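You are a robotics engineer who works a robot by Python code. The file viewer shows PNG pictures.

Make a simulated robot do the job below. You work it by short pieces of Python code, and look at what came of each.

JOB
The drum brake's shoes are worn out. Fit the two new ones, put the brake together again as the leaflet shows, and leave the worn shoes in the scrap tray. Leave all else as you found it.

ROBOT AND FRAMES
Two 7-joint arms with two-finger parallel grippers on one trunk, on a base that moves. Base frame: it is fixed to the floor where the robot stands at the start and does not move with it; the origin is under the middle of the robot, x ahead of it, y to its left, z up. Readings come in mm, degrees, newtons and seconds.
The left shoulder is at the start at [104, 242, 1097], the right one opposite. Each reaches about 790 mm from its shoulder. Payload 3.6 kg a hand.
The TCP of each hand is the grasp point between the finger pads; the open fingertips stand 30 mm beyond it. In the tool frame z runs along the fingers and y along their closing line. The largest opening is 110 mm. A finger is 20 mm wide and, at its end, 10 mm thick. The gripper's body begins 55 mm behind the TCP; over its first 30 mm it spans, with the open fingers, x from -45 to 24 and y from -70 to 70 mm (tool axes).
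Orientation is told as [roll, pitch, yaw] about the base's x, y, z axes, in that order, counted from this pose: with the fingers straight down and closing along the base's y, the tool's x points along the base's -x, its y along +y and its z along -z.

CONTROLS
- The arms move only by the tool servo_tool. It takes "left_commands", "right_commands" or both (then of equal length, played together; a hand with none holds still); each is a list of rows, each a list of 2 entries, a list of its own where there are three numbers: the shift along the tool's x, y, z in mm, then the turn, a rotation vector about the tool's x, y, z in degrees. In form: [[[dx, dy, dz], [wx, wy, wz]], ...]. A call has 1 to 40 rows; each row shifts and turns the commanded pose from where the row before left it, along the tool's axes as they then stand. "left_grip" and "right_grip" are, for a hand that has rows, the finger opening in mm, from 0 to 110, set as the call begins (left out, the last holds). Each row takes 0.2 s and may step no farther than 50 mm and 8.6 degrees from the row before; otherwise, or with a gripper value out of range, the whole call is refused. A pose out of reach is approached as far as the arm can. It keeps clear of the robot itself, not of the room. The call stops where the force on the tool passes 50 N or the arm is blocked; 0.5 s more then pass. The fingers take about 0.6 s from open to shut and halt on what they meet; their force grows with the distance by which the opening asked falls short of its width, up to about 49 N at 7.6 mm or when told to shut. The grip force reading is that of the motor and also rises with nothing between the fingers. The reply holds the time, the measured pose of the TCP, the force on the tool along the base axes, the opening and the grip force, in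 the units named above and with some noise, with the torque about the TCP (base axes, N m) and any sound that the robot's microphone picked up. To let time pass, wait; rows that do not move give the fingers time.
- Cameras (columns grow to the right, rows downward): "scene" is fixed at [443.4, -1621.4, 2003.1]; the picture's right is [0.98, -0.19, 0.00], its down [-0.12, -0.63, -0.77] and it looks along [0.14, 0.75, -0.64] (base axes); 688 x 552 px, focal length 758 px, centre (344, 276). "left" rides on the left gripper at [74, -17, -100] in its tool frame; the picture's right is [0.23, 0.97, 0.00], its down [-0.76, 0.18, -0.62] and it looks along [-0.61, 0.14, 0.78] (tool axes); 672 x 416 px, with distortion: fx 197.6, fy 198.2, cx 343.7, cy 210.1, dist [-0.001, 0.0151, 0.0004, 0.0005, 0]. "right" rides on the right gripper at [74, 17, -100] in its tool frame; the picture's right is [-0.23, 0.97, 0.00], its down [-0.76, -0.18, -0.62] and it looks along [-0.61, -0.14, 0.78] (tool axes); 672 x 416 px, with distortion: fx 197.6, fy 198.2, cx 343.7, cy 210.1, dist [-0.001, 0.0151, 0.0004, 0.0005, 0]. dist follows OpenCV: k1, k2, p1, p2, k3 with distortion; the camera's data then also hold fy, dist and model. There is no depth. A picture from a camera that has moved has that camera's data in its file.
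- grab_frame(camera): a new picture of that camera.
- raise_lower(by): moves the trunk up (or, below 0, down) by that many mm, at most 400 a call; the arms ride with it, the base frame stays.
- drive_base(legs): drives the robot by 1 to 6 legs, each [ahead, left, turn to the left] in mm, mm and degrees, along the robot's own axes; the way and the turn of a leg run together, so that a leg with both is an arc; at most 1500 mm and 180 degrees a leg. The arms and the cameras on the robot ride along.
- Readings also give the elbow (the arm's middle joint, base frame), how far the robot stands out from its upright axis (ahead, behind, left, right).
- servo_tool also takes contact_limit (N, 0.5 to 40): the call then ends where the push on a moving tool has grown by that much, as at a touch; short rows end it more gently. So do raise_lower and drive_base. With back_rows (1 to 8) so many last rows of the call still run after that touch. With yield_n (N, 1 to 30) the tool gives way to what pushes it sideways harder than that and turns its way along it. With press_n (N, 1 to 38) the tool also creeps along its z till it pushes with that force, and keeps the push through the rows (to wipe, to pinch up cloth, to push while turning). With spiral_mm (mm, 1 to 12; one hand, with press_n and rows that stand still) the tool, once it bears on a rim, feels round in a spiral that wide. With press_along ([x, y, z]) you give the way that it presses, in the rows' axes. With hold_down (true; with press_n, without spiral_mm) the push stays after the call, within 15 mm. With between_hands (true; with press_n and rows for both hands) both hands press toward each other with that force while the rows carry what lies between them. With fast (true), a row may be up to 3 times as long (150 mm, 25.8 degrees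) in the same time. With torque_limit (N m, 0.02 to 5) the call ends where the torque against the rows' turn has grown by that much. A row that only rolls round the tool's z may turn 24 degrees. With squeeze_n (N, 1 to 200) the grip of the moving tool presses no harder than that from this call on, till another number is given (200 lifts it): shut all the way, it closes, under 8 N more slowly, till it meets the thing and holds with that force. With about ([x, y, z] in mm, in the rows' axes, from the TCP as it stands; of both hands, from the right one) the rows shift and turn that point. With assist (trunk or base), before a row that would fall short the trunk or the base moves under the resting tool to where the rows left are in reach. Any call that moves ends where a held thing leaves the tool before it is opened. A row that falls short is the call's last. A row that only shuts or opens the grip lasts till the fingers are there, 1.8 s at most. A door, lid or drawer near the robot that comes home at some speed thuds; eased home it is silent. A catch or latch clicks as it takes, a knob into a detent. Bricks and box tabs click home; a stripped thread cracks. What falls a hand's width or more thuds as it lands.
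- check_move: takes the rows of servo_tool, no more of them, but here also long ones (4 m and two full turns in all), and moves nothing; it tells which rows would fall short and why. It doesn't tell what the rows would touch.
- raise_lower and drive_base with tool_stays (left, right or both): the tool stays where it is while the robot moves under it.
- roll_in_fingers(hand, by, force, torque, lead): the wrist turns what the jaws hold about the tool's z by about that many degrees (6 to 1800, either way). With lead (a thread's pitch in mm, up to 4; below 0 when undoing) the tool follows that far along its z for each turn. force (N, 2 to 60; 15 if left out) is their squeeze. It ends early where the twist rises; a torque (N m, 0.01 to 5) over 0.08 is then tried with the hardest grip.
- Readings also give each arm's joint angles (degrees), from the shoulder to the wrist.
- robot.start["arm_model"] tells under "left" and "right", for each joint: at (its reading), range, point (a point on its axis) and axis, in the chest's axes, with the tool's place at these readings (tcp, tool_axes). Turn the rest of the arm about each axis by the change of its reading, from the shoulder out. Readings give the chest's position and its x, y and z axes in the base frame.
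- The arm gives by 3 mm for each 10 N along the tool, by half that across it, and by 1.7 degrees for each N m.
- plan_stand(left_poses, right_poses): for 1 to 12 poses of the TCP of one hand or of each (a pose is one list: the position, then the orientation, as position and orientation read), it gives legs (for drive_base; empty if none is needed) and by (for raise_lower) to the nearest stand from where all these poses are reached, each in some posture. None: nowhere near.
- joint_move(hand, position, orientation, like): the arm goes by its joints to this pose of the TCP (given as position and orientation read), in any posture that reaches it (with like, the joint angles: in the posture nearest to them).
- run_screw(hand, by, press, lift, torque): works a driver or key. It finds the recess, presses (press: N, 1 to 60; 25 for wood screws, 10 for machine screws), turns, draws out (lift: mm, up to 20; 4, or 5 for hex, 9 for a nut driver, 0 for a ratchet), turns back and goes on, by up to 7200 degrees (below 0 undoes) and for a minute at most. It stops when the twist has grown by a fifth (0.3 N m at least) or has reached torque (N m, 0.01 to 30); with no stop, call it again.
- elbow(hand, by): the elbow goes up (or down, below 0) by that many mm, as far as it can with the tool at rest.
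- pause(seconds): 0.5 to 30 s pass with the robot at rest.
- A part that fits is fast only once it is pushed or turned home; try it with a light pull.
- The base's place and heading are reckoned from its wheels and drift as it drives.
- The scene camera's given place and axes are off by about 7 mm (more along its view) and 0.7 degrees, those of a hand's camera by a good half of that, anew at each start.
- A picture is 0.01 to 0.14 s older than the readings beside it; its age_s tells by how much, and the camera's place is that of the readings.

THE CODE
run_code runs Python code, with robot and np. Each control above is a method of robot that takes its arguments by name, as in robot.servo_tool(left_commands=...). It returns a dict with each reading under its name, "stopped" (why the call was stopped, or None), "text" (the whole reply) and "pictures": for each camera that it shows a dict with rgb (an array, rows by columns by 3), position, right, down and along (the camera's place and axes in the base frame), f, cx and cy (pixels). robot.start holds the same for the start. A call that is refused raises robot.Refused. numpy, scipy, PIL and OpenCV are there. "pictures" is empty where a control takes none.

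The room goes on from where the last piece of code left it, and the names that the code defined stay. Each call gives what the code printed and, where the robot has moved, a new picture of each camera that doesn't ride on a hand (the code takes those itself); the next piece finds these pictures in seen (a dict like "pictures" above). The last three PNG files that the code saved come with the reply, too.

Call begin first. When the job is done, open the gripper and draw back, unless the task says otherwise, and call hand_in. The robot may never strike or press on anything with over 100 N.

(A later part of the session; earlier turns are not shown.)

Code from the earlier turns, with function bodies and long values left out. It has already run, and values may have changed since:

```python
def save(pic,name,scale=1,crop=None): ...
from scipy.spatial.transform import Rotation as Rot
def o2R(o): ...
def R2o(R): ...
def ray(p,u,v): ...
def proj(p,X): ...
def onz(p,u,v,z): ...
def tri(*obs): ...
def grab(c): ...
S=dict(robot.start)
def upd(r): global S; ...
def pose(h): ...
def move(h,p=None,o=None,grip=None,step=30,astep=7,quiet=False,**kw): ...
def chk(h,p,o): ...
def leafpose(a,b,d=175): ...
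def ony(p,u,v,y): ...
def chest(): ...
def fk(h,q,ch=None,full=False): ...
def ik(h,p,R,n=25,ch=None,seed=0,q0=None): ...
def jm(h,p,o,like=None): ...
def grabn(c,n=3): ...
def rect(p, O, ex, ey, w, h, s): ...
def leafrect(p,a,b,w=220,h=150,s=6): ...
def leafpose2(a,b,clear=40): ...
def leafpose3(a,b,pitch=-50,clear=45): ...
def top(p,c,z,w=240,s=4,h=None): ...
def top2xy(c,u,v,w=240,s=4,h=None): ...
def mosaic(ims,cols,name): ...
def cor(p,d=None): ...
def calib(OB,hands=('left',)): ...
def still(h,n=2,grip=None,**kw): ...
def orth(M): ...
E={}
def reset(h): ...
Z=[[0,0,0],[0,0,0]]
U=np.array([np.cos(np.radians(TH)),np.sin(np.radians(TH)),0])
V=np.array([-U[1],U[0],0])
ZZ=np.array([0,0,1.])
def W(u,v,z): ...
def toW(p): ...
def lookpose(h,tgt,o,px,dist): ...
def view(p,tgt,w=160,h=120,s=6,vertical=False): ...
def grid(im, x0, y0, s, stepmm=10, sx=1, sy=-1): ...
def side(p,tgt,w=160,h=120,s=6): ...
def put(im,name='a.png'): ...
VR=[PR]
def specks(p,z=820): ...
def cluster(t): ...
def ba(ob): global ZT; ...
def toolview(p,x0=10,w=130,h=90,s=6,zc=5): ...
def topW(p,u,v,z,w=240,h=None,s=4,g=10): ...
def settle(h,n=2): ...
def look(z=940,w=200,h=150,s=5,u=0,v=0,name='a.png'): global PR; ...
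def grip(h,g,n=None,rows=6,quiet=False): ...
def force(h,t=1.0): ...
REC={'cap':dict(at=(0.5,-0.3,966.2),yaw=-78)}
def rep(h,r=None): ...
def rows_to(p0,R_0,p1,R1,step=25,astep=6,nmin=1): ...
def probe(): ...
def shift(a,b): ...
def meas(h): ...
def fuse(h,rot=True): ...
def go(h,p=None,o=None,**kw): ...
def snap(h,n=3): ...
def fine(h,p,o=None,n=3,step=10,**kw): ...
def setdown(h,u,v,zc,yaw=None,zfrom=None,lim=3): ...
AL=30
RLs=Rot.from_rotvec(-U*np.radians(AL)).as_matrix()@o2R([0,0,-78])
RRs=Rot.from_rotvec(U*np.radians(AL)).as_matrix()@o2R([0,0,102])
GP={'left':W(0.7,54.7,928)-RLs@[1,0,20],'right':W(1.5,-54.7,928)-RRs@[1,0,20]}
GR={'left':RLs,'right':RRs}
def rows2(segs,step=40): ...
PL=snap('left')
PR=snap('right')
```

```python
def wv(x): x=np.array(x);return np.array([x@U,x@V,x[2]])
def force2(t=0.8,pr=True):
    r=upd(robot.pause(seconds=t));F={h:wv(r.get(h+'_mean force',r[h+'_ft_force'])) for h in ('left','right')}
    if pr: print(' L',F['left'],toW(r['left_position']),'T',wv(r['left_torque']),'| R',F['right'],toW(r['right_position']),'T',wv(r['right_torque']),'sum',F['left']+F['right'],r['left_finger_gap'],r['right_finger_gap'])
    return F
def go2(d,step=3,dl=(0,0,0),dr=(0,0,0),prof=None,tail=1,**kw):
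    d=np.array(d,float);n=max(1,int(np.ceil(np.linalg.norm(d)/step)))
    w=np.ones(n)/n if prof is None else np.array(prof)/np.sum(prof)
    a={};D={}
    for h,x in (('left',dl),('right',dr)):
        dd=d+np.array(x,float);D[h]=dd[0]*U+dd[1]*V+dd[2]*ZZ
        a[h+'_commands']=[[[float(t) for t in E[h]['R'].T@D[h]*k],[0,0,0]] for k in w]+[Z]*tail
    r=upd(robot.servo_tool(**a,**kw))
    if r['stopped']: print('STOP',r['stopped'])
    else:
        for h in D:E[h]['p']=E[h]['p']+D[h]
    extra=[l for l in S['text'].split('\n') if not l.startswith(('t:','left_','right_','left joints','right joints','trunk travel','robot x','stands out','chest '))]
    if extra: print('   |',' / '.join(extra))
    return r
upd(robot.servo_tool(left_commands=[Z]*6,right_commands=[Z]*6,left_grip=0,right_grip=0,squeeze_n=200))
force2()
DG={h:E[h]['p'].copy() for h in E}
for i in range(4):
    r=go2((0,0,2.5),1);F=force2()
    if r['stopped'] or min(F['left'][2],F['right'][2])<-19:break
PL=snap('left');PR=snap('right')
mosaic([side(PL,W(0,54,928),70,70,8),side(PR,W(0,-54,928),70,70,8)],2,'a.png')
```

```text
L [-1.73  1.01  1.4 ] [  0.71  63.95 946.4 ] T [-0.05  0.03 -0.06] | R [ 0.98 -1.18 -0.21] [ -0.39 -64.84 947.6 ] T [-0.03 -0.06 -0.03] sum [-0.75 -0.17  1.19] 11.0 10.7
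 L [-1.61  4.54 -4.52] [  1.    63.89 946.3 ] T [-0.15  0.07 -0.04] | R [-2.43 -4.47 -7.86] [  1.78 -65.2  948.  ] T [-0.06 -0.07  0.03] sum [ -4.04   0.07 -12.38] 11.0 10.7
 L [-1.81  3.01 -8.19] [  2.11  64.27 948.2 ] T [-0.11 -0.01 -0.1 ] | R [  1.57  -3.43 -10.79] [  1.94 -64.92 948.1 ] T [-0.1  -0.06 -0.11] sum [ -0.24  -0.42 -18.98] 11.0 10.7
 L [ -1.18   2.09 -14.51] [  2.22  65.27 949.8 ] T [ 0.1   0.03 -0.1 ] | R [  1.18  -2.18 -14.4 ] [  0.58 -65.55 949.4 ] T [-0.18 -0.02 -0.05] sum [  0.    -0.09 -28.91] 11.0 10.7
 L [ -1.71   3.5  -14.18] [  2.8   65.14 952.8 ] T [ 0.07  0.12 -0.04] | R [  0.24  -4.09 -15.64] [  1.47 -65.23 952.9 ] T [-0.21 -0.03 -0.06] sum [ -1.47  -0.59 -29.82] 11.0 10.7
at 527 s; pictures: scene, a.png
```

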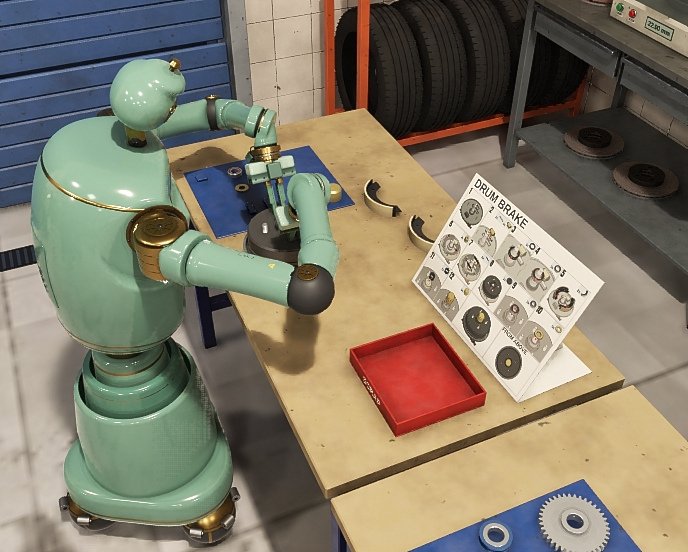

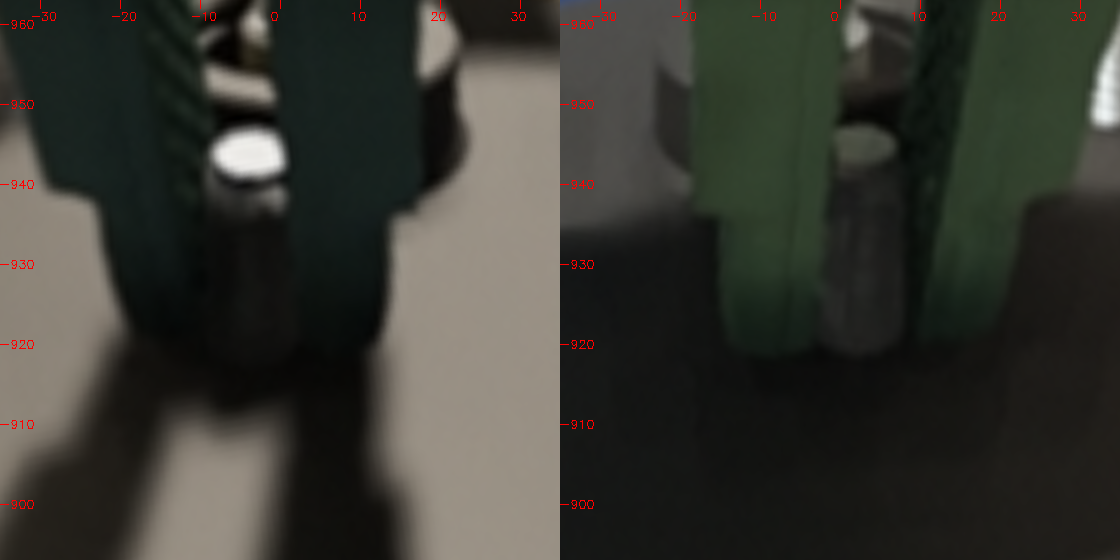

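```python
REF={h:snap(h) for h in ('left','right')}
def studview(p):
    R,P=p['R'],p['tcp'];c=P+R@np.array([1,0,20])
    return rect(p,c+R@np.array([-10,-20,-30.]),R[:,1],R[:,2]*0.866+R[:,0]*0.5,40,55,8)
def slip():
    out=[]
    for h in ('left','right'):
        p=dict(REF[h]);p['rgb']=grabn(h,2)['rgb'];out+=[studview(REF[h]),studview(p)]
    mosaic(out,4,'a.png')
def bal(F):
    I=(F['left']-F['right'])/2  # internal force on the left tool
    c=np.clip(I*np.array([0.12,0.15,0.2]),-1,1)*(np.abs(I)>1.5)
    return c,-c
F=force2()
for i in range(4):
    dl,dr=bal(F)
    r=go2((0,0,10),1.5,dl,dr);F=force2(0.5)
    s=F['left']+F['right']
    if r['stopped'] or min(F['left'][2],F['right'][2])<-20 or np.hypot(*s[:2])>5:break
slip()
```

```text
L [ -2.49   3.55 -14.1 ] [  2.8   65.14 952.8 ] T [ 0.05  0.07 -0.1 ] | R [  0.12  -4.33 -15.47] [  1.49 -65.13 952.9 ] T [-0.21  0.   -0.06] sum [ -2.36  -0.78 -29.57] 11.0 10.7
 L [  1.12   0.67 -14.9 ] [  0.95  64.1  963.  ] T [0.14 0.07 0.07] | R [ -0.54  -0.98 -14.67] [  2.66 -64.46 962.5 ] T [-0.18 -0.03  0.03] sum [  0.59  -0.31 -29.57] 11.0 10.7
 L [ -1.51   2.31 -14.89] [  3.14  63.84 971.4 ] T [ 0.13  0.04 -0.13] | R [  1.71  -1.92 -14.98] [  1.65 -63.43 973.  ] T [-0.13 -0.05 -0.06] sum [  0.19   0.39 -29.87] 11.0 10.7
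 L [ -0.55   1.35 -13.17] [  1.94  66.35 981.7 ] T [ 0.04  0.05 -0.03] | R [  0.56  -1.02 -16.08] [  4.05 -64.14 981.9 ] T [-0.26 -0.04 -0.04] sum [  0.01   0.34 -29.25] 11.0 10.7
 L [  0.59   2.01 -14.18] [  3.55  65.29 991.1 ] T [0.14 0.03 0.02] | R [ -0.35  -1.31 -14.48] [  2.84 -64.09 992.  ] T [-0.24 -0.03 -0.01] sum [  0.24   0.71 -28.66] 11.0 10.7
at 537 s; pictures: scene, a.png
```

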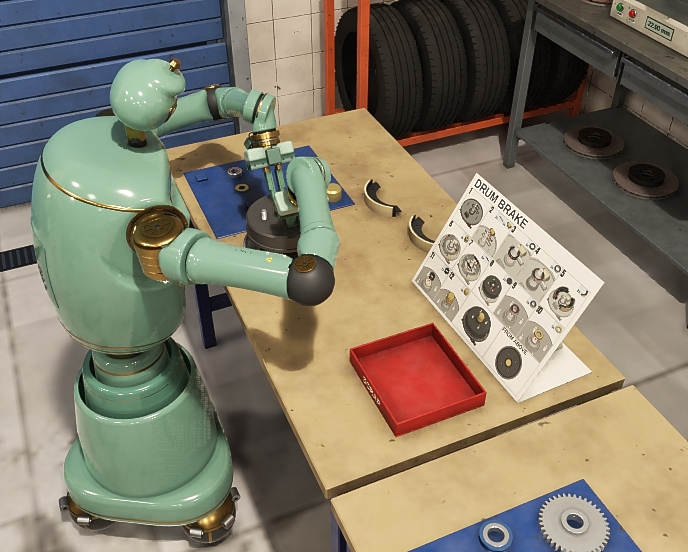

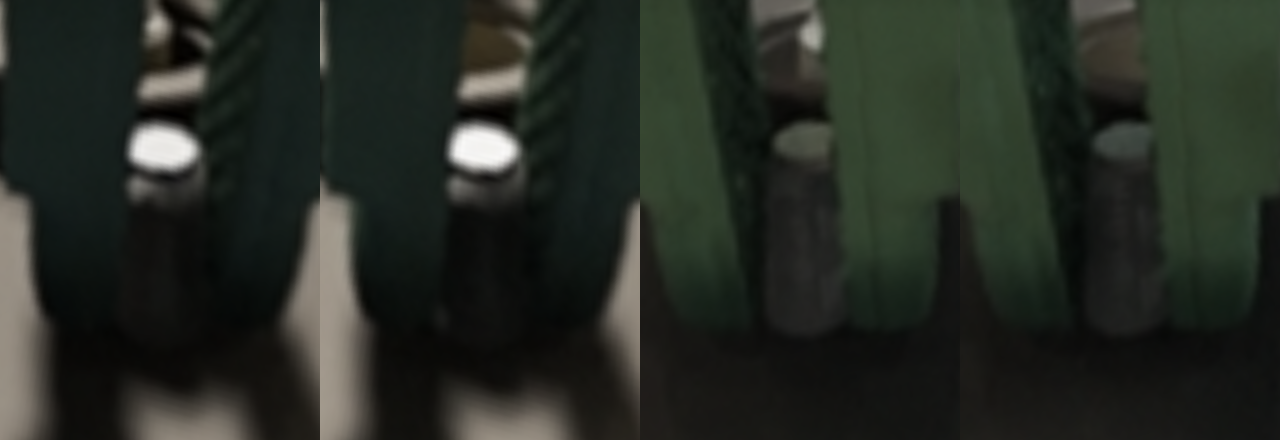

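```python
PATH=[{h:E[h]['p'].copy() for h in E}]
for i in range(5):
    dl,dr=bal(F)
    r=go2((0,0,15),2,dl,dr);F=force2(0.5)
    s=F['left']+F['right'];PATH.append({h:E[h]['p'].copy() for h in E})
    if r['stopped'] or min(F['left'][2],F['right'][2])<-20 or np.hypot(*s[:2])>5:break
slip()
save(grabn('scene',2),'b.png',5,(220,150,380,300))
save(grabn('left',2),'c.png',2)
```

```text
L [ -1.04  -0.37 -13.16] [   2.     65.21 1006.8 ] T [-0.01  0.02 -0.08] | R [  1.     0.83 -16.07] [   1.03  -63.91 1006.7 ] T [-0.22 -0.07 -0.06] sum [ -0.04   0.46 -29.23] 11.0 10.7
 L [ -0.09  -6.3  -13.75] [   2.86   63.49 1025.4 ] T [0.12 0.04 0.  ] | R [ -0.11   6.65 -15.83] [   2.81  -64.7  1025.3 ] T [-0.27 -0.03 -0.01] sum [ -0.2    0.35 -29.58] 11.0 10.7
 L [ -0.14  -4.17 -13.15] [   3.11   64.67 1041.2 ] T [-0.02  0.02  0.02] | R [ -0.16   4.48 -16.16] [   2.97  -64.43 1042.1 ] T [-0.25 -0.06  0.04] sum [ -0.3    0.31 -29.31] 11.0 10.7
 L [  1.47  -0.32 -14.43] [   3.29   65.04 1054.5 ] T [0.04 0.04 0.12] | R [ -1.64   0.27 -15.13] [   2.32  -64.59 1054.9 ] T [-0.16 -0.02  0.15] sum [ -0.18  -0.05 -29.56] 11.0 10.7
 L [  1.63  -0.32 -13.39] [   2.85   64.41 1070.9 ] T [0.06 0.06 0.12] | R [ -1.49   0.38 -15.7 ] [   2.82  -64.19 1071.3 ] T [-0.21 -0.05  0.11] sum [  0.14   0.06 -29.09] 11.0 10.7
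at 550 s; pictures: scene, a.png, b.png, c.png
```

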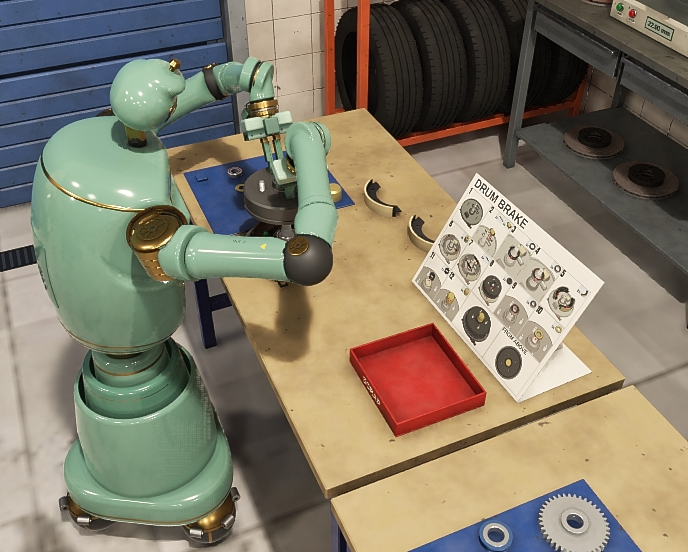

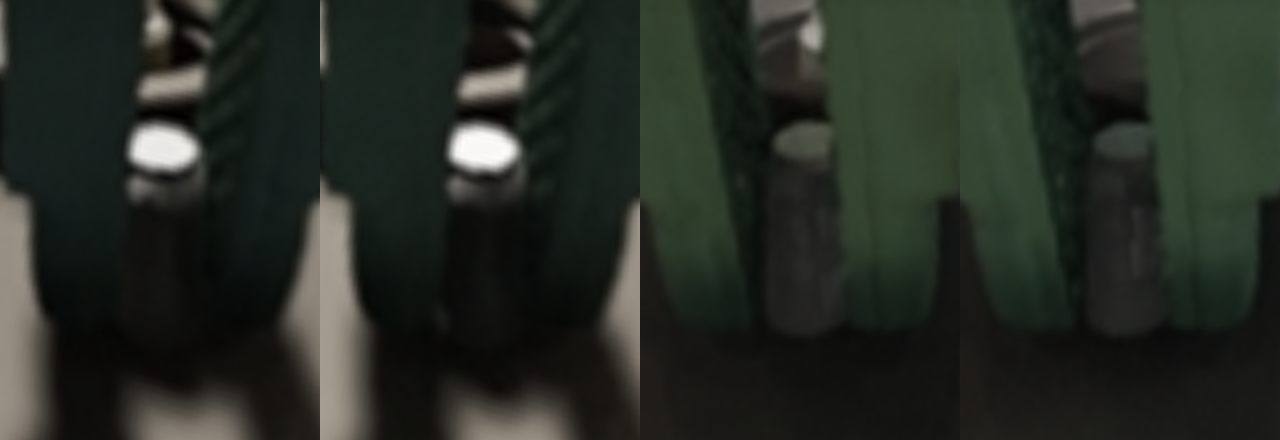

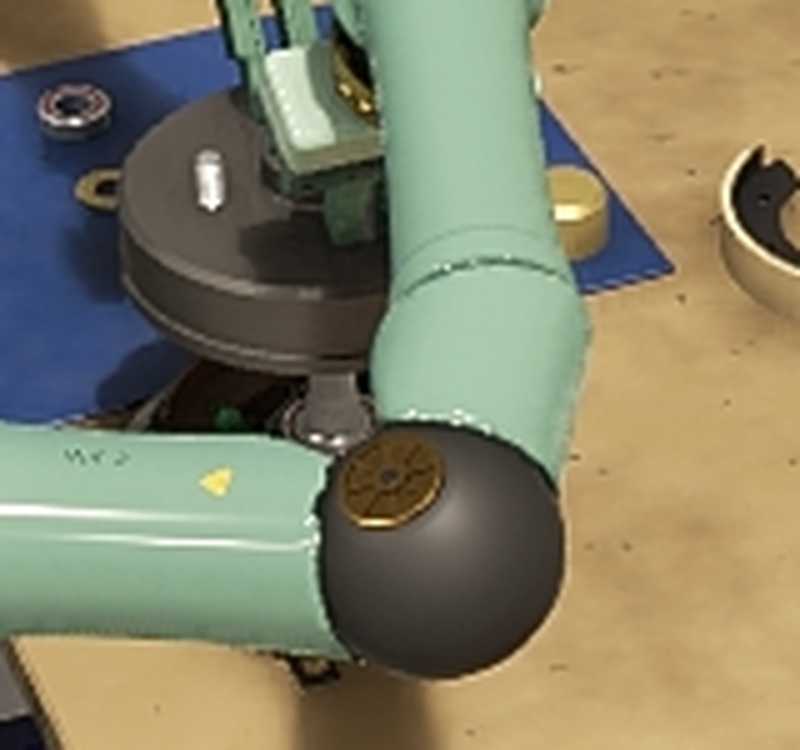

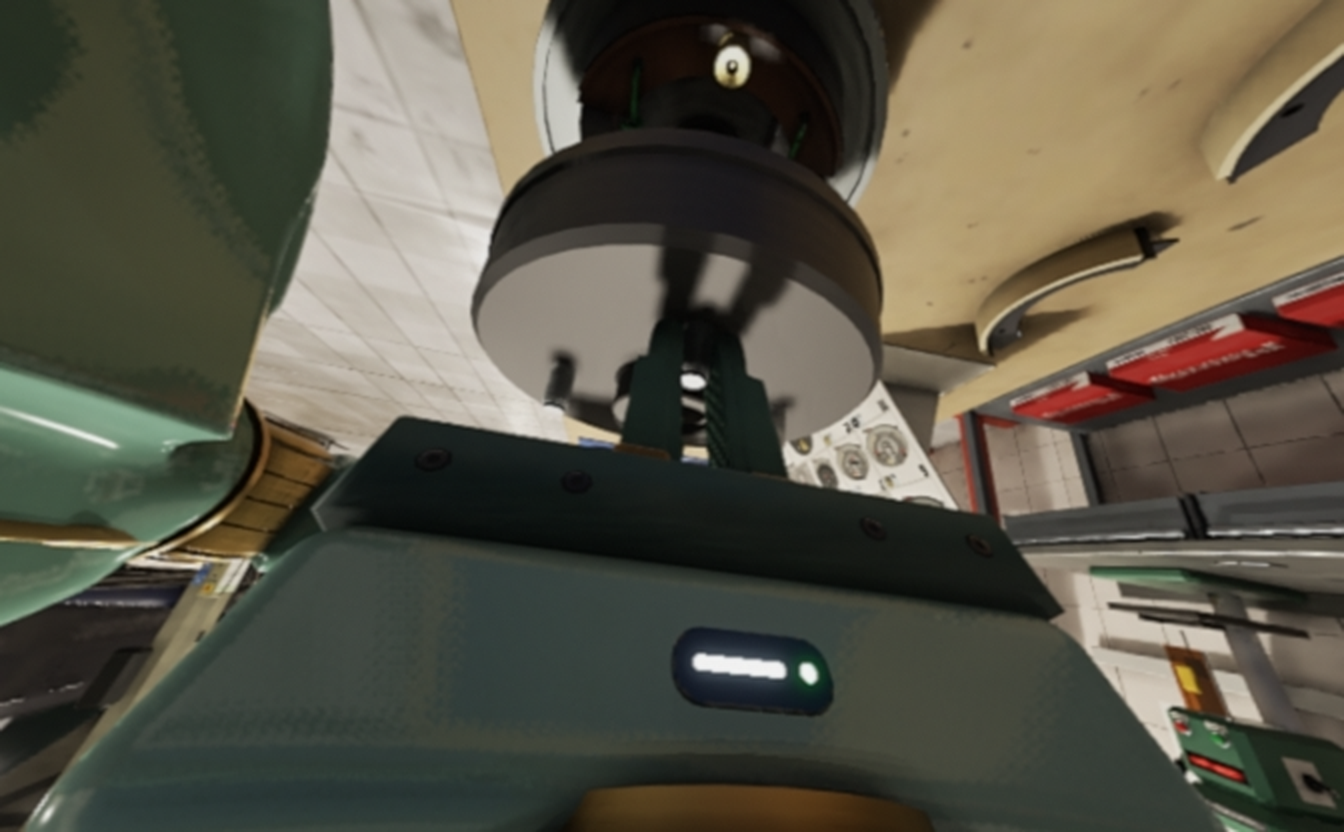

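```python
UP={h:snap(h) for h in ('left','right')}
o,d=ray(UP['left'],345,64);o=toW(o);d=wv(d);t=(93-o[1])/d[1];print('rim',o+t*d)
zr=(o+t*d)[2]
if zr>968:
  for i in range(9):
    dl,dr=bal(F)
    r=go2((1,-24,0),3,dl,dr,prof=[1,2,3,3,3,3,3,3,2,1]);F=force2(0.5)
    s=F['left']+F['right'];PATH.append({h:E[h]['p'].copy() for h in E})
    if r['stopped'] or min(F['left'][2],F['right'][2])<-20 or np.hypot(*s[:2])>4 or np.abs(F['left'][:2]).max()>10:break
print(S['left_joint angles'],S['right_joint angles'])
slip()
```

```text
rim [-13.44  93.   990.97]
 L [ -0.18  -1.64 -12.96] [   2.36   40.9  1069.9 ] T [ 0.03  0.03 -0.01] | R [  0.22   1.62 -15.82] [   2.86  -88.53 1071.4 ] T [-0.25 -0.02 -0.04] sum [  0.04  -0.02 -28.78] 11.0 10.7
 L [  1.11   0.53 -13.82] [   1.87   16.98 1070.8 ] T [0.1  0.02 0.01] | R [ -0.77  -0.76 -15.74] [   2.95 -113.09 1071.  ] T [-0.28 -0.    0.02] sum [  0.34  -0.23 -29.56] 11.0 10.7
 L [  2.02  -1.12 -12.65] [   2.06   -6.67 1071.  ] T [0.03 0.03 0.15] | R [ -1.67   1.09 -16.66] [   2.74 -137.68 1071.8 ] T [-0.3  -0.04  0.08] sum [  0.35  -0.03 -29.31] 11.0 10.7
 L [ -2.31  -0.8  -13.01] [   4.72  -31.67 1070.6 ] T [ 0.06  0.04 -0.16] | R [  2.4    0.5  -16.02] [   3.74 -160.38 1070.9 ] T [-0.27 -0.01 -0.12] sum [  0.09  -0.3  -29.03] 11.0 10.7
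 L [ -0.65  -1.5  -12.59] [   5.97  -56.07 1071.2 ] T [ 0.01  0.02 -0.08] | R [  1.    1.8 -16.4] [   5.5  -184.78 1071.5 ] T [-0.26 -0.01 -0.01] sum [  0.35   0.3  -28.99] 11.0 10.7
 L [ -0.3    3.44 -13.43] [   5.94  -78.35 1069.8 ] T [ 0.04  0.02 -0.04] | R [  0.13  -3.21 -16.42] [   6.06 -208.62 1071.2 ] T [-0.26 -0.05  0.04] sum [ -0.18   0.23 -29.85] 11.0 10.7
 L [  0.19  -1.97 -15.85] [   7.3  -105.12 1070.5 ] T [0.18 0.02 0.03] | R [ -0.75   2.09 -13.77] [   7.17 -232.27 1071.2 ] T [-0.07 -0.06  0.03] sum [ -0.56   0.12 -29.62] 11.0 10.7
 L [ -0.79  -2.02 -16.22] [   6.95 -127.94 1070.5 ] T [ 0.26  0.03 -0.07] | R [  0.14   2.14 -13.38] [   8.21 -256.72 1070.4 ] T [-0.09 -0.06 -0.02] sum [ -0.65   0.12 -29.6 ] 11.0 10.7
 L [  0.28  -1.25 -16.31] [   8.34 -150.73 1069.6 ] T [0.16 0.01 0.01] | R [ -0.21   0.23 -13.8 ] [   9.2  -281.87 1071.2 ] T [-0.1  -0.06  0.01] sum [  0.07  -1.03 -30.11] 11.0 10.7
[106.9, -8.2, -69.1, 82.4, 120.0, -97.2, 31.1] [115.4, 78.6, -78.7, 109.8, 162.8, -113.7, -13.6]
at 577 s; pictures: scene, a.png
```

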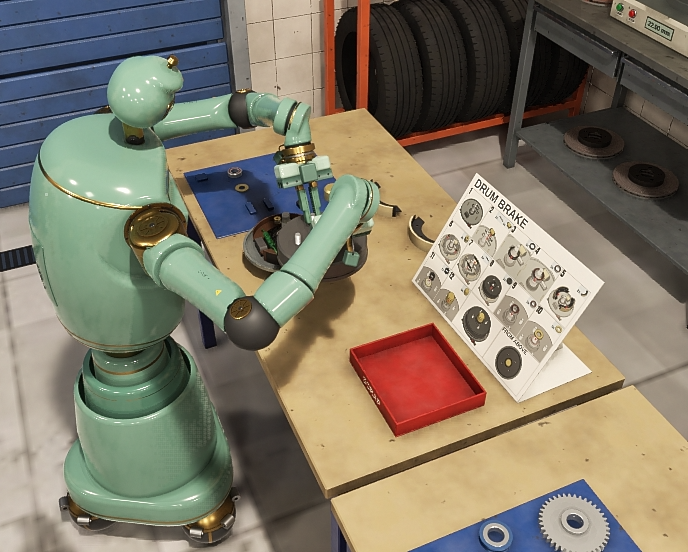

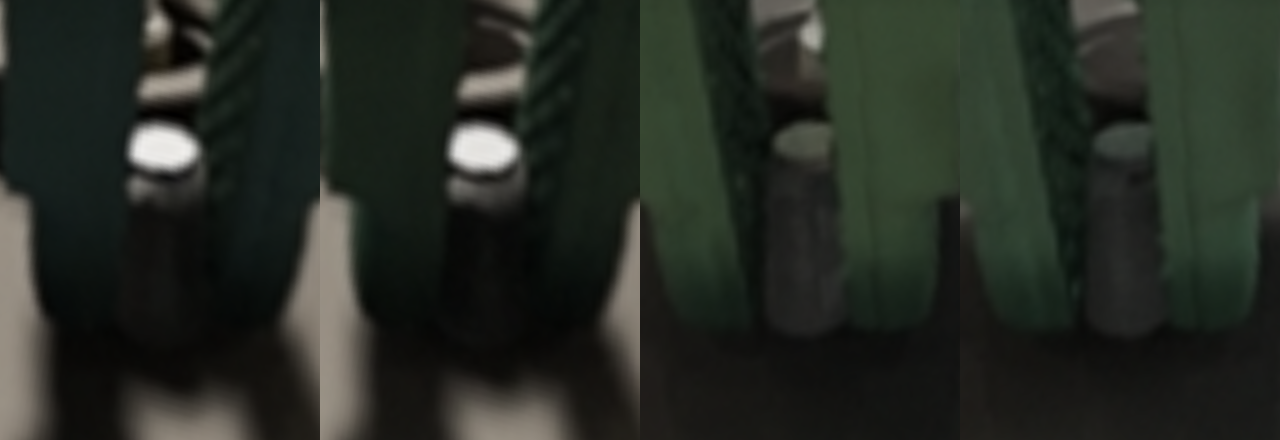

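```python
print(robot.check_move(**rows2([(0,0,-30),(-45,-30,-60),(0,0,-85)],15))['text'])
def carry(segs):
    global F
    for d in segs:
        dl,dr=bal(F)
        r=go2(d,3,dl,dr,prof=[1,2,3,3,3,3,3,3,2,1]);F=force2(0.5)
        s=F['left']+F['right'];PATH.append({h:E[h]['p'].copy() for h in E})
        if r['stopped'] or min(F['left'][2],F['right'][2])<-20.5 or np.hypot(*s[:2])>4 or np.abs(F['left'][:2]).max()>10 or abs(s[2]+29.4)>3:
            print('HALT');return False
    return True
carry([(0,0,-15)]*2+[(-11,-7.5,-15)]*4+[(0,0,-18)]*2)
slip();save(grabn('scene',2),'b.png',5,(220,150,400,330));save(grabn('left',2),'c.png',2)
```

```text
every row is in reach
 L [  1.34  -1.52 -14.05] [   7.77 -151.53 1055.3 ] T [0.03 0.04 0.09] | R [ -1.31   1.29 -15.29] [   9.26 -281.58 1057.  ] T [-0.21 -0.05  0.13] sum [  0.03  -0.23 -29.34] 11.0 10.7
 L [  1.52  -1.73 -13.83] [   9.69 -151.12 1041.7 ] T [0.01 0.04 0.06] | R [ -0.9    1.72 -15.54] [   9.25 -280.66 1041.9 ] T [-0.21 -0.05  0.12] sum [  0.62  -0.02 -29.37] 11.0 10.7
 L [ -1.12   1.75 -14.61] [  -4.7  -158.69 1024.9 ] T [ 0.14  0.02 -0.08] | R [  0.76  -1.47 -15.32] [  -4.1  -288.65 1025.6 ] T [-0.13 -0.03 -0.03] sum [ -0.36   0.28 -29.93] 11.0 10.7
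 L [ -1.8    0.43 -13.72] [ -13.09 -164.98 1011.4 ] T [ 0.05  0.04 -0.13] | R [  1.95   0.   -15.63] [ -14.27 -295.59 1010.9 ] T [-0.18 -0.05 -0.13] sum [  0.15   0.44 -29.35] 11.0 10.7
 L [  1.8   -0.32 -15.78] [ -25.72 -174.87  996.  ] T [0.14 0.02 0.12] | R [ -1.86   0.57 -13.84] [ -26.13 -304.73  996.6 ] T [-0.11 -0.05  0.15] sum [ -0.06   0.25 -29.62] 11.0 10.7
 L [  0.55   4.07 -15.73] [ -36.26 -182.14  980.4 ] T [0.14 0.04 0.03] | R [ -0.88  -3.82 -13.59] [ -36.28 -310.65  981.1 ] T [-0.06 -0.02  0.04] sum [ -0.33   0.26 -29.32] 11.0 10.7
 L [ -1.7   -1.18 -14.32] [ -35.32 -180.6   962.4 ] T [ 0.07  0.05 -0.15] | R [  2.4    0.94 -15.25] [ -37.63 -310.77  964.1 ] T [-0.16 -0.04 -0.13] sum [  0.7   -0.24 -29.57] 11.0 10.7
 L [ -0.16  -2.71 -15.14] [ -37.41 -181.79  944.4 ] T [ 0.15  0.04 -0.04] | R [  0.34   2.12 -14.14] [ -37.78 -310.02  945.1 ] T [-0.06 -0.07 -0.03] sum [  0.18  -0.59 -29.28] 11.0 10.7
at 599 s; pictures: scene, a.png, b.png, c.png
```

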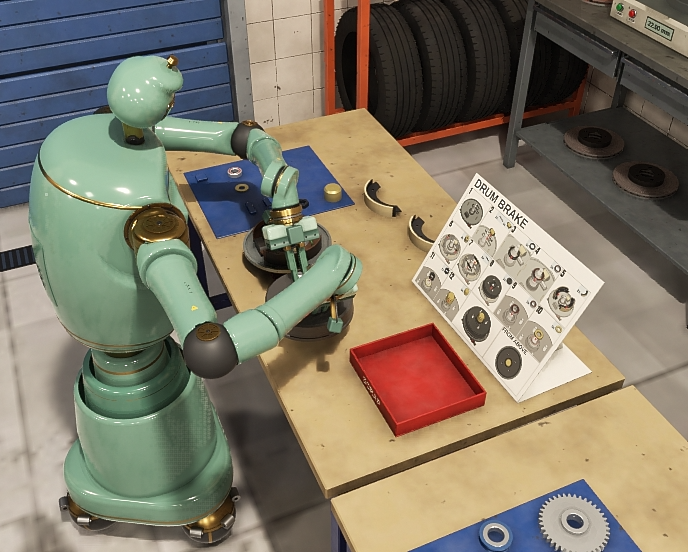

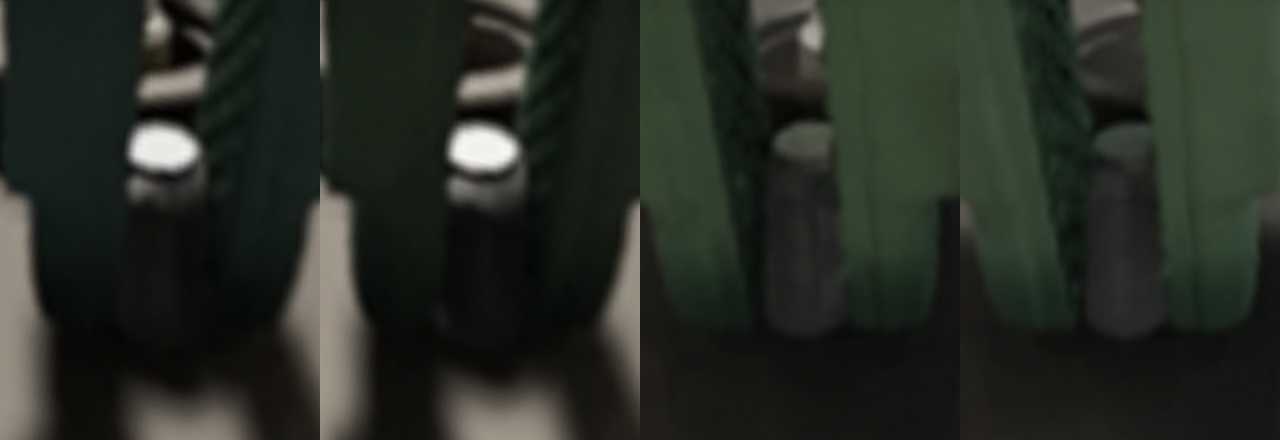

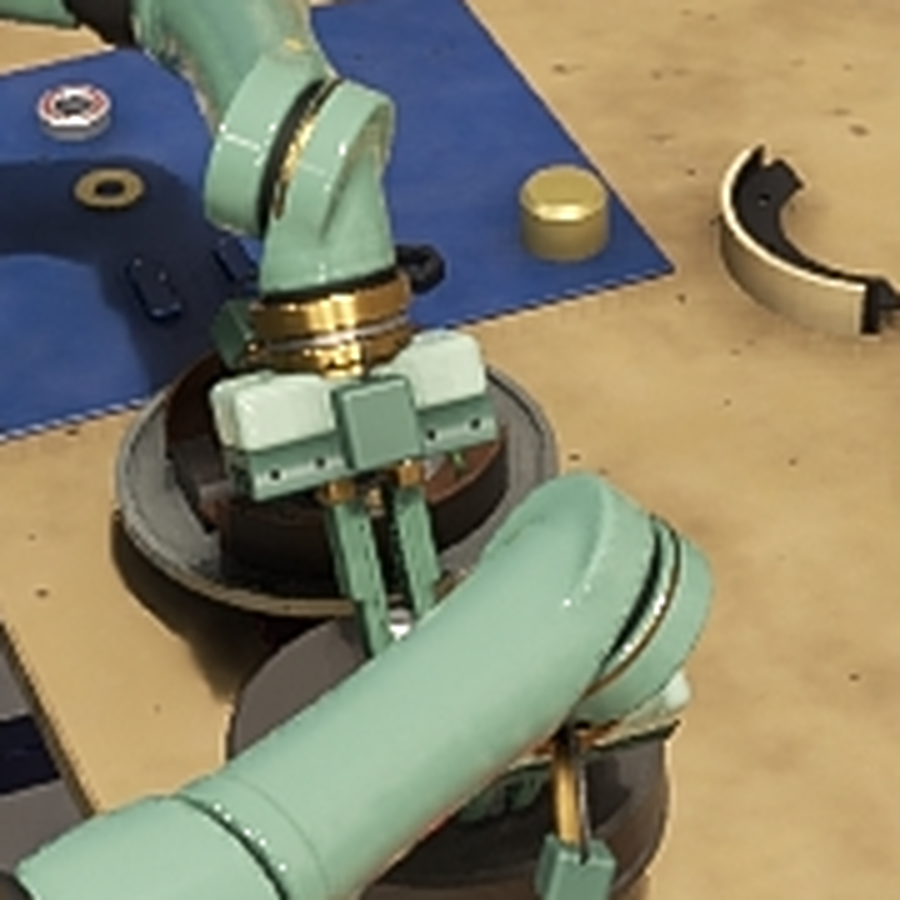

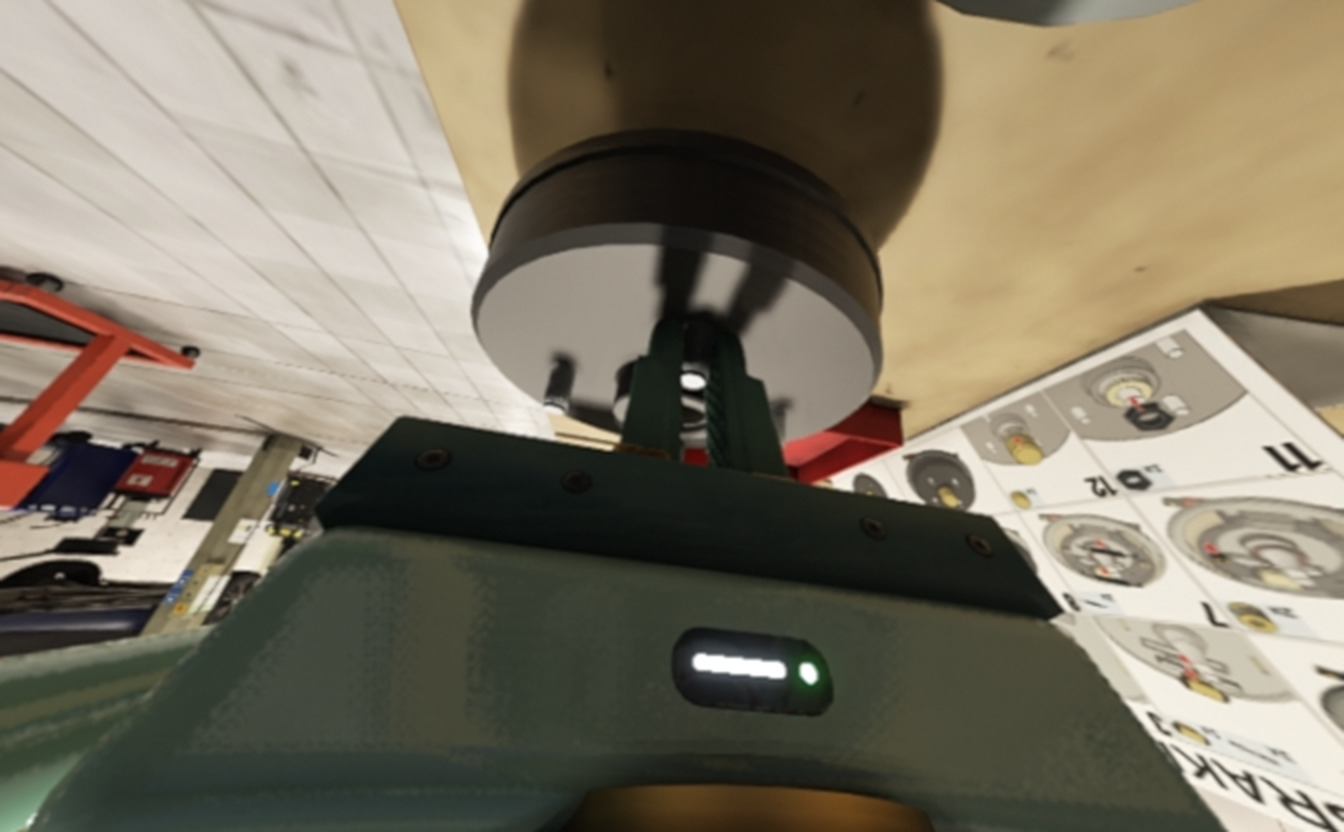

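```python
ok=carry([(0,0,-15),(0,0,-12)])
for i in range(14):
    if not ok:break
    dl,dr=bal(F)
    r=go2((0,0,-3),1,dl*[1,1,0],dr*[1,1,0]);F=force2(0.5)
    s=F['left']+F['right']
    if r['stopped'] or s[2]>-6:break
print({h:toW(E[h]['p']) for h in E})
```

```text
L [ -1.45  -1.85 -13.31] [ -35.47 -181.29  931.3 ] T [-0.04  0.07 -0.14] | R [  1.27   2.15 -16.65] [ -37.7  -311.57  931.4 ] T [-0.22 -0.02 -0.09] sum [ -0.18   0.3  -29.96] 11.0 10.7
 L [ -1.75   1.   -15.21] [ -35.36 -180.29  918.1 ] T [ 0.09  0.02 -0.09] | R [  1.45  -1.37 -14.25] [ -36.64 -309.95  917.5 ] T [-0.06 -0.05 -0.11] sum [ -0.3   -0.37 -29.46] 11.0 10.7
 L [  0.12  -0.1  -14.86] [ -36.74 -181.02  916.5 ] T [0.16 0.05 0.06] | R [ -0.02   0.6  -14.16] [ -38.31 -310.11  915.4 ] T [-0.07 -0.05  0.06] sum [  0.11   0.5  -29.02] 11.0 10.7
 L [ -0.76   1.32 -15.46] [ -35.99 -180.87  911.8 ] T [ 0.2   0.04 -0.01] | R [  0.85  -1.71 -14.22] [ -36.72 -311.27  912.7 ] T [-0.21 -0.07 -0.1 ] sum [  0.09  -0.4  -29.68] 11.0 10.7
 L [ -0.97   1.22 -15.18] [ -35.95 -182.62  909.6 ] T [ 0.13  0.   -0.07] | R [  0.94  -0.84 -14.42] [ -36.52 -310.8   910.  ] T [-0.11 -0.05 -0.03] sum [ -0.02   0.37 -29.6 ] 11.0 10.7
 L [ -1.04   1.46 -16.13] [ -36.94 -181.49  906.  ] T [ 0.17  0.07 -0.1 ] | R [  0.91  -1.43 -13.33] [ -37.07 -311.5   905.8 ] T [-0.02 -0.04 -0.04] sum [ -0.13   0.03 -29.46] 11.0 10.7
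 L [ -0.82   1.74 -14.63] [ -35.71 -181.95  903.7 ] T [ 0.03  0.03 -0.1 ] | R [  0.51  -1.77 -14.6 ] [ -37.78 -309.51  904.9 ] T [-0.16 -0.03 -0.05] sum [ -0.3   -0.03 -29.23] 11.0 10.7
 L [ -0.66  -2.88 -14.97] [ -36.24 -180.61  899.6 ] T [ 0.15  0.02 -0.05] | R [  0.8    3.   -14.38] [ -38.13 -309.74  899.1 ] T [-0.18 -0.06 -0.04] sum [  0.14   0.11 -29.35] 11.0 10.7
 L [ -0.47  -1.32 -16.22] [ -35.5  -180.97  896.5 ] T [ 0.23  0.01 -0.02] | R [  0.78   1.1  -13.43] [ -37.33 -311.24  898.5 ] T [-0.08 -0.   -0.03] sum [  0.31  -0.22 -29.65] 11.0 10.7
 L [ -1.76   1.71 -13.34] [ -36.52 -180.45  894.8 ] T [ 0.14 -0.06 -0.04] | R [  1.12  -1.38 -10.11] [ -37.03 -310.79  895.3 ] T [-0.13 -0.07 -0.07] sum [ -0.65   0.33 -23.45] 11.0 10.7
 L [ 1.05 -5.86 -3.3 ] [ -36.57 -180.23  894.8 ] T [ 0.27 -0.04 -0.04] | R [ 0.16  2.75 -3.56] [ -37.1  -310.67  895.3 ] T [-0.16 -0.03 -0.07] sum [ 1.21 -3.11 -6.86] 11.0 10.7
 L [ 2.29 -3.03  1.44] [ -36.57 -180.23  894.8 ] T [ 0.07  0.01 -0.01] | R [ 2.22 -1.    3.9 ] [ -37.1  -310.67  895.3 ] T [-0.05  0.    0.01] sum [ 4.51 -4.04  5.34] 11.0 10.7
{'left': array([ -34.61, -183.72,  892.15]), 'right': array([ -33.26, -308.3 ,  888.76])}
at 621 s; pictures: scene
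```

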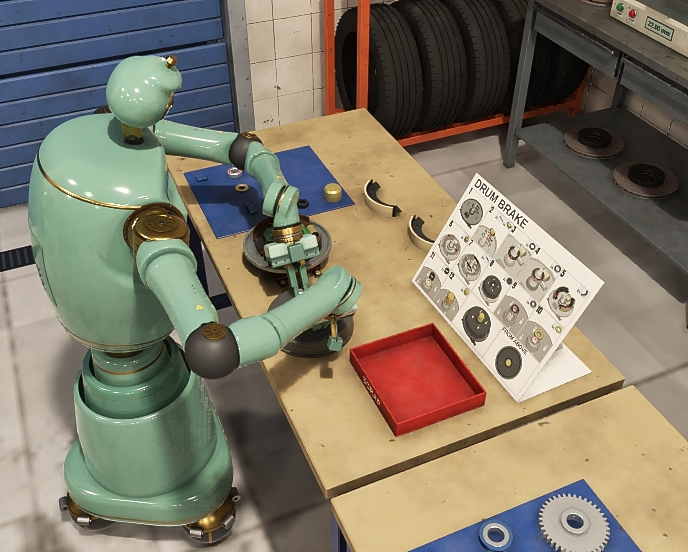

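```python
go2((0,0,1.5),1);force2()
REC['drum']['table']={h:toW(meas(h)[0]) for h in ('left','right')};print(REC['drum']['table'])
upd(robot.servo_tool(left_commands=[Z]*4,right_commands=[Z]*4,left_grip=30,right_grip=30));force2()
for h in E:reset(h)
go2((0,0,10),2);go2((0,0,25),5)
for h in E:reset(h)
REC['drum']['pics']={h:snap(h) for h in E}
go('right',d=[0,0,90],step=15,quiet=True)
go('left',d=[0,0,110],step=15,quiet=True)
go('right',W(0,-330,1040),o2R([0,0,57]),quiet=True,grip=0)
go('left',W(0,0,1030),-78,grip=110,step=20,quiet=True)
fine('left',W(0,0,1010),-78,n=2)
B0=snap('left',4);put(topW(B0,0,0,885,220,220,5))
save(B0,'b.png',2)
```

```text
L [ 2.72 -3.43  0.1 ] [ -36.55 -180.14  894.7 ] T [0.18 0.01 0.02] | R [0.5  0.2  2.66] [ -37.1  -310.67  895.3 ] T [-0.   -0.05  0.  ] sum [ 3.22 -3.23  2.76] 11.0 10.7
{'left': array([ -36.75, -180.26,  895.06]), 'right': array([ -36.98, -310.42,  895.57])}
 L [-0.22 -0.24 -0.19] [ -35.59 -181.36  895.1 ] T [-0.03 -0.01 -0.01] | R [ 0.13  0.18 -0.01] [ -36.68 -311.58  896.3 ] T [-0.02  0.02 -0.02] sum [-0.09 -0.06 -0.2 ] 30.3 30.3
fine: actual [   0.42   -0.13 1010.15] [  0.12   0.04 -77.91]
at 641 s; pictures: scene, a.png, b.png
```

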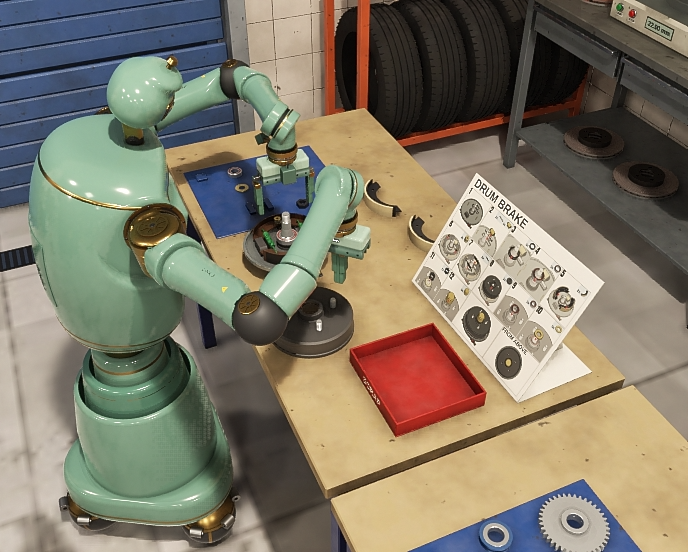

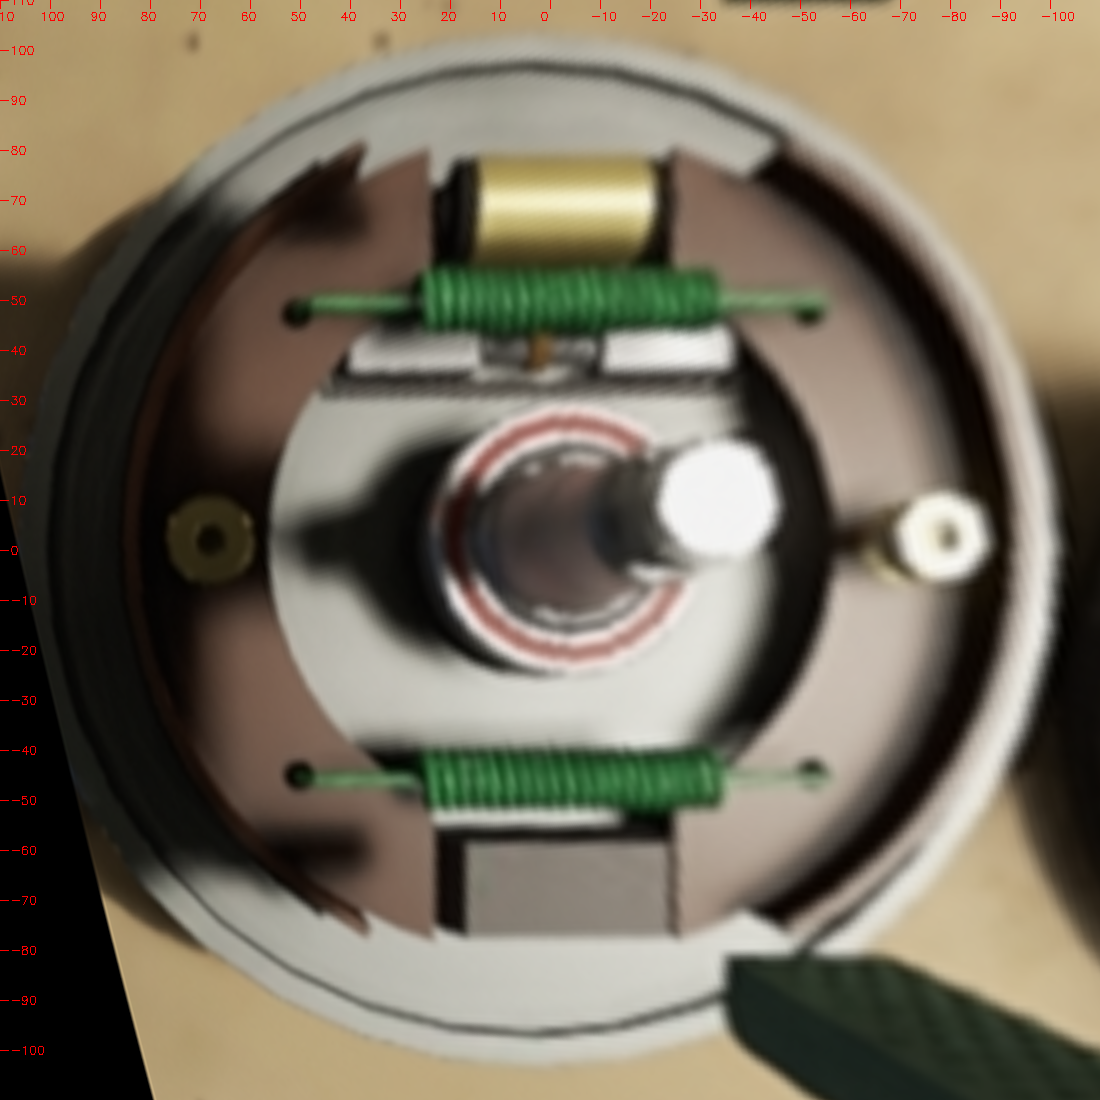

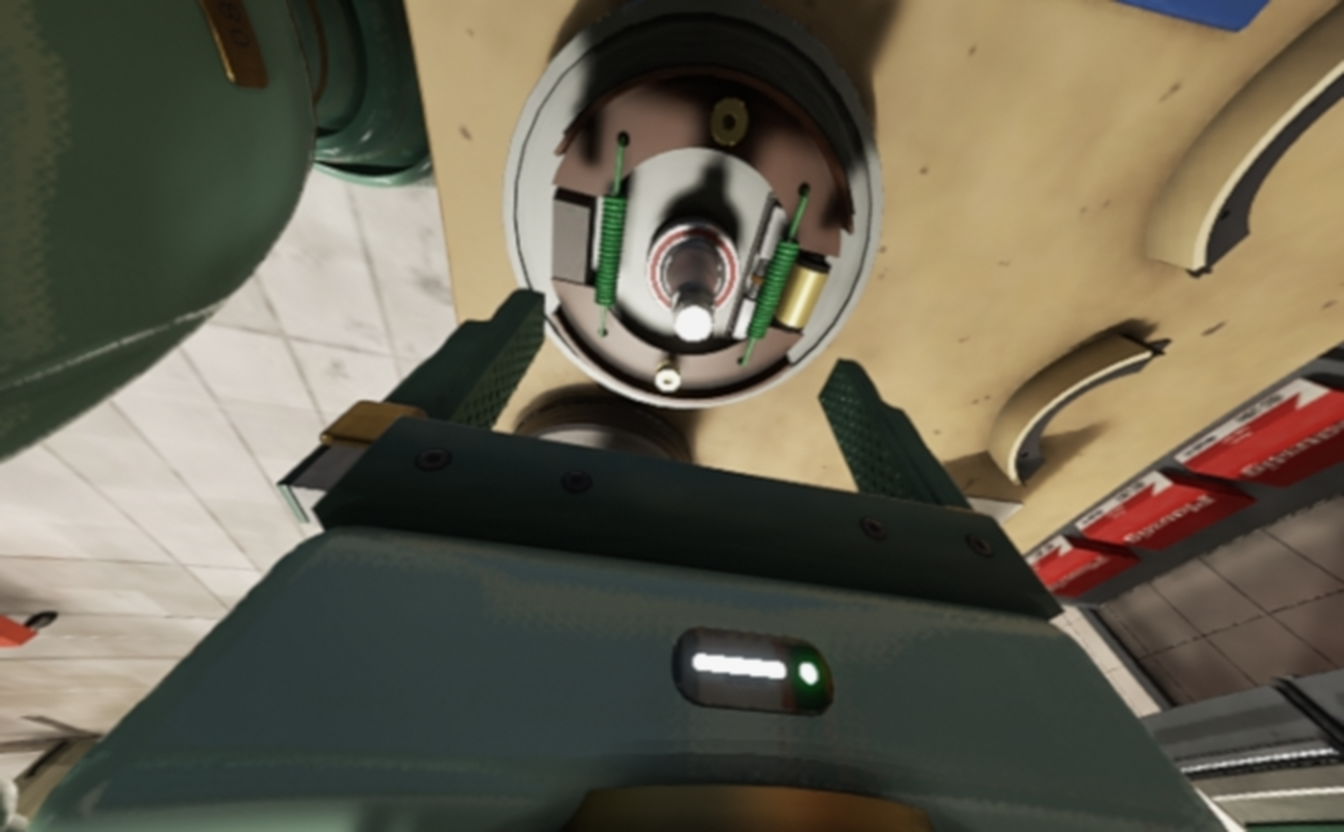

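```python
BV=[B0]
fine('left',W(10,0,1000),12,n=2);BV.append(snap('left',4))
fine('left',W(-45,0,985),[0,-30,12],n=2);BV.append(snap('left',4))
put(topW(BV[1],0,0,885,220,220,5))
put(side(BV[2],W(-46,0,890),200,90,6),'b.png')
save(BV[2],'c.png',3,(140,0,560,230))
```

```text
fine: actual [  9.55  -0.09 999.79] [-0.17  0.13 11.84]
fine: actual [-44.88  -0.86 984.08] [  0.11 -30.29  11.85]
at 650 s; pictures: scene, a.png, b.png, c.png
```

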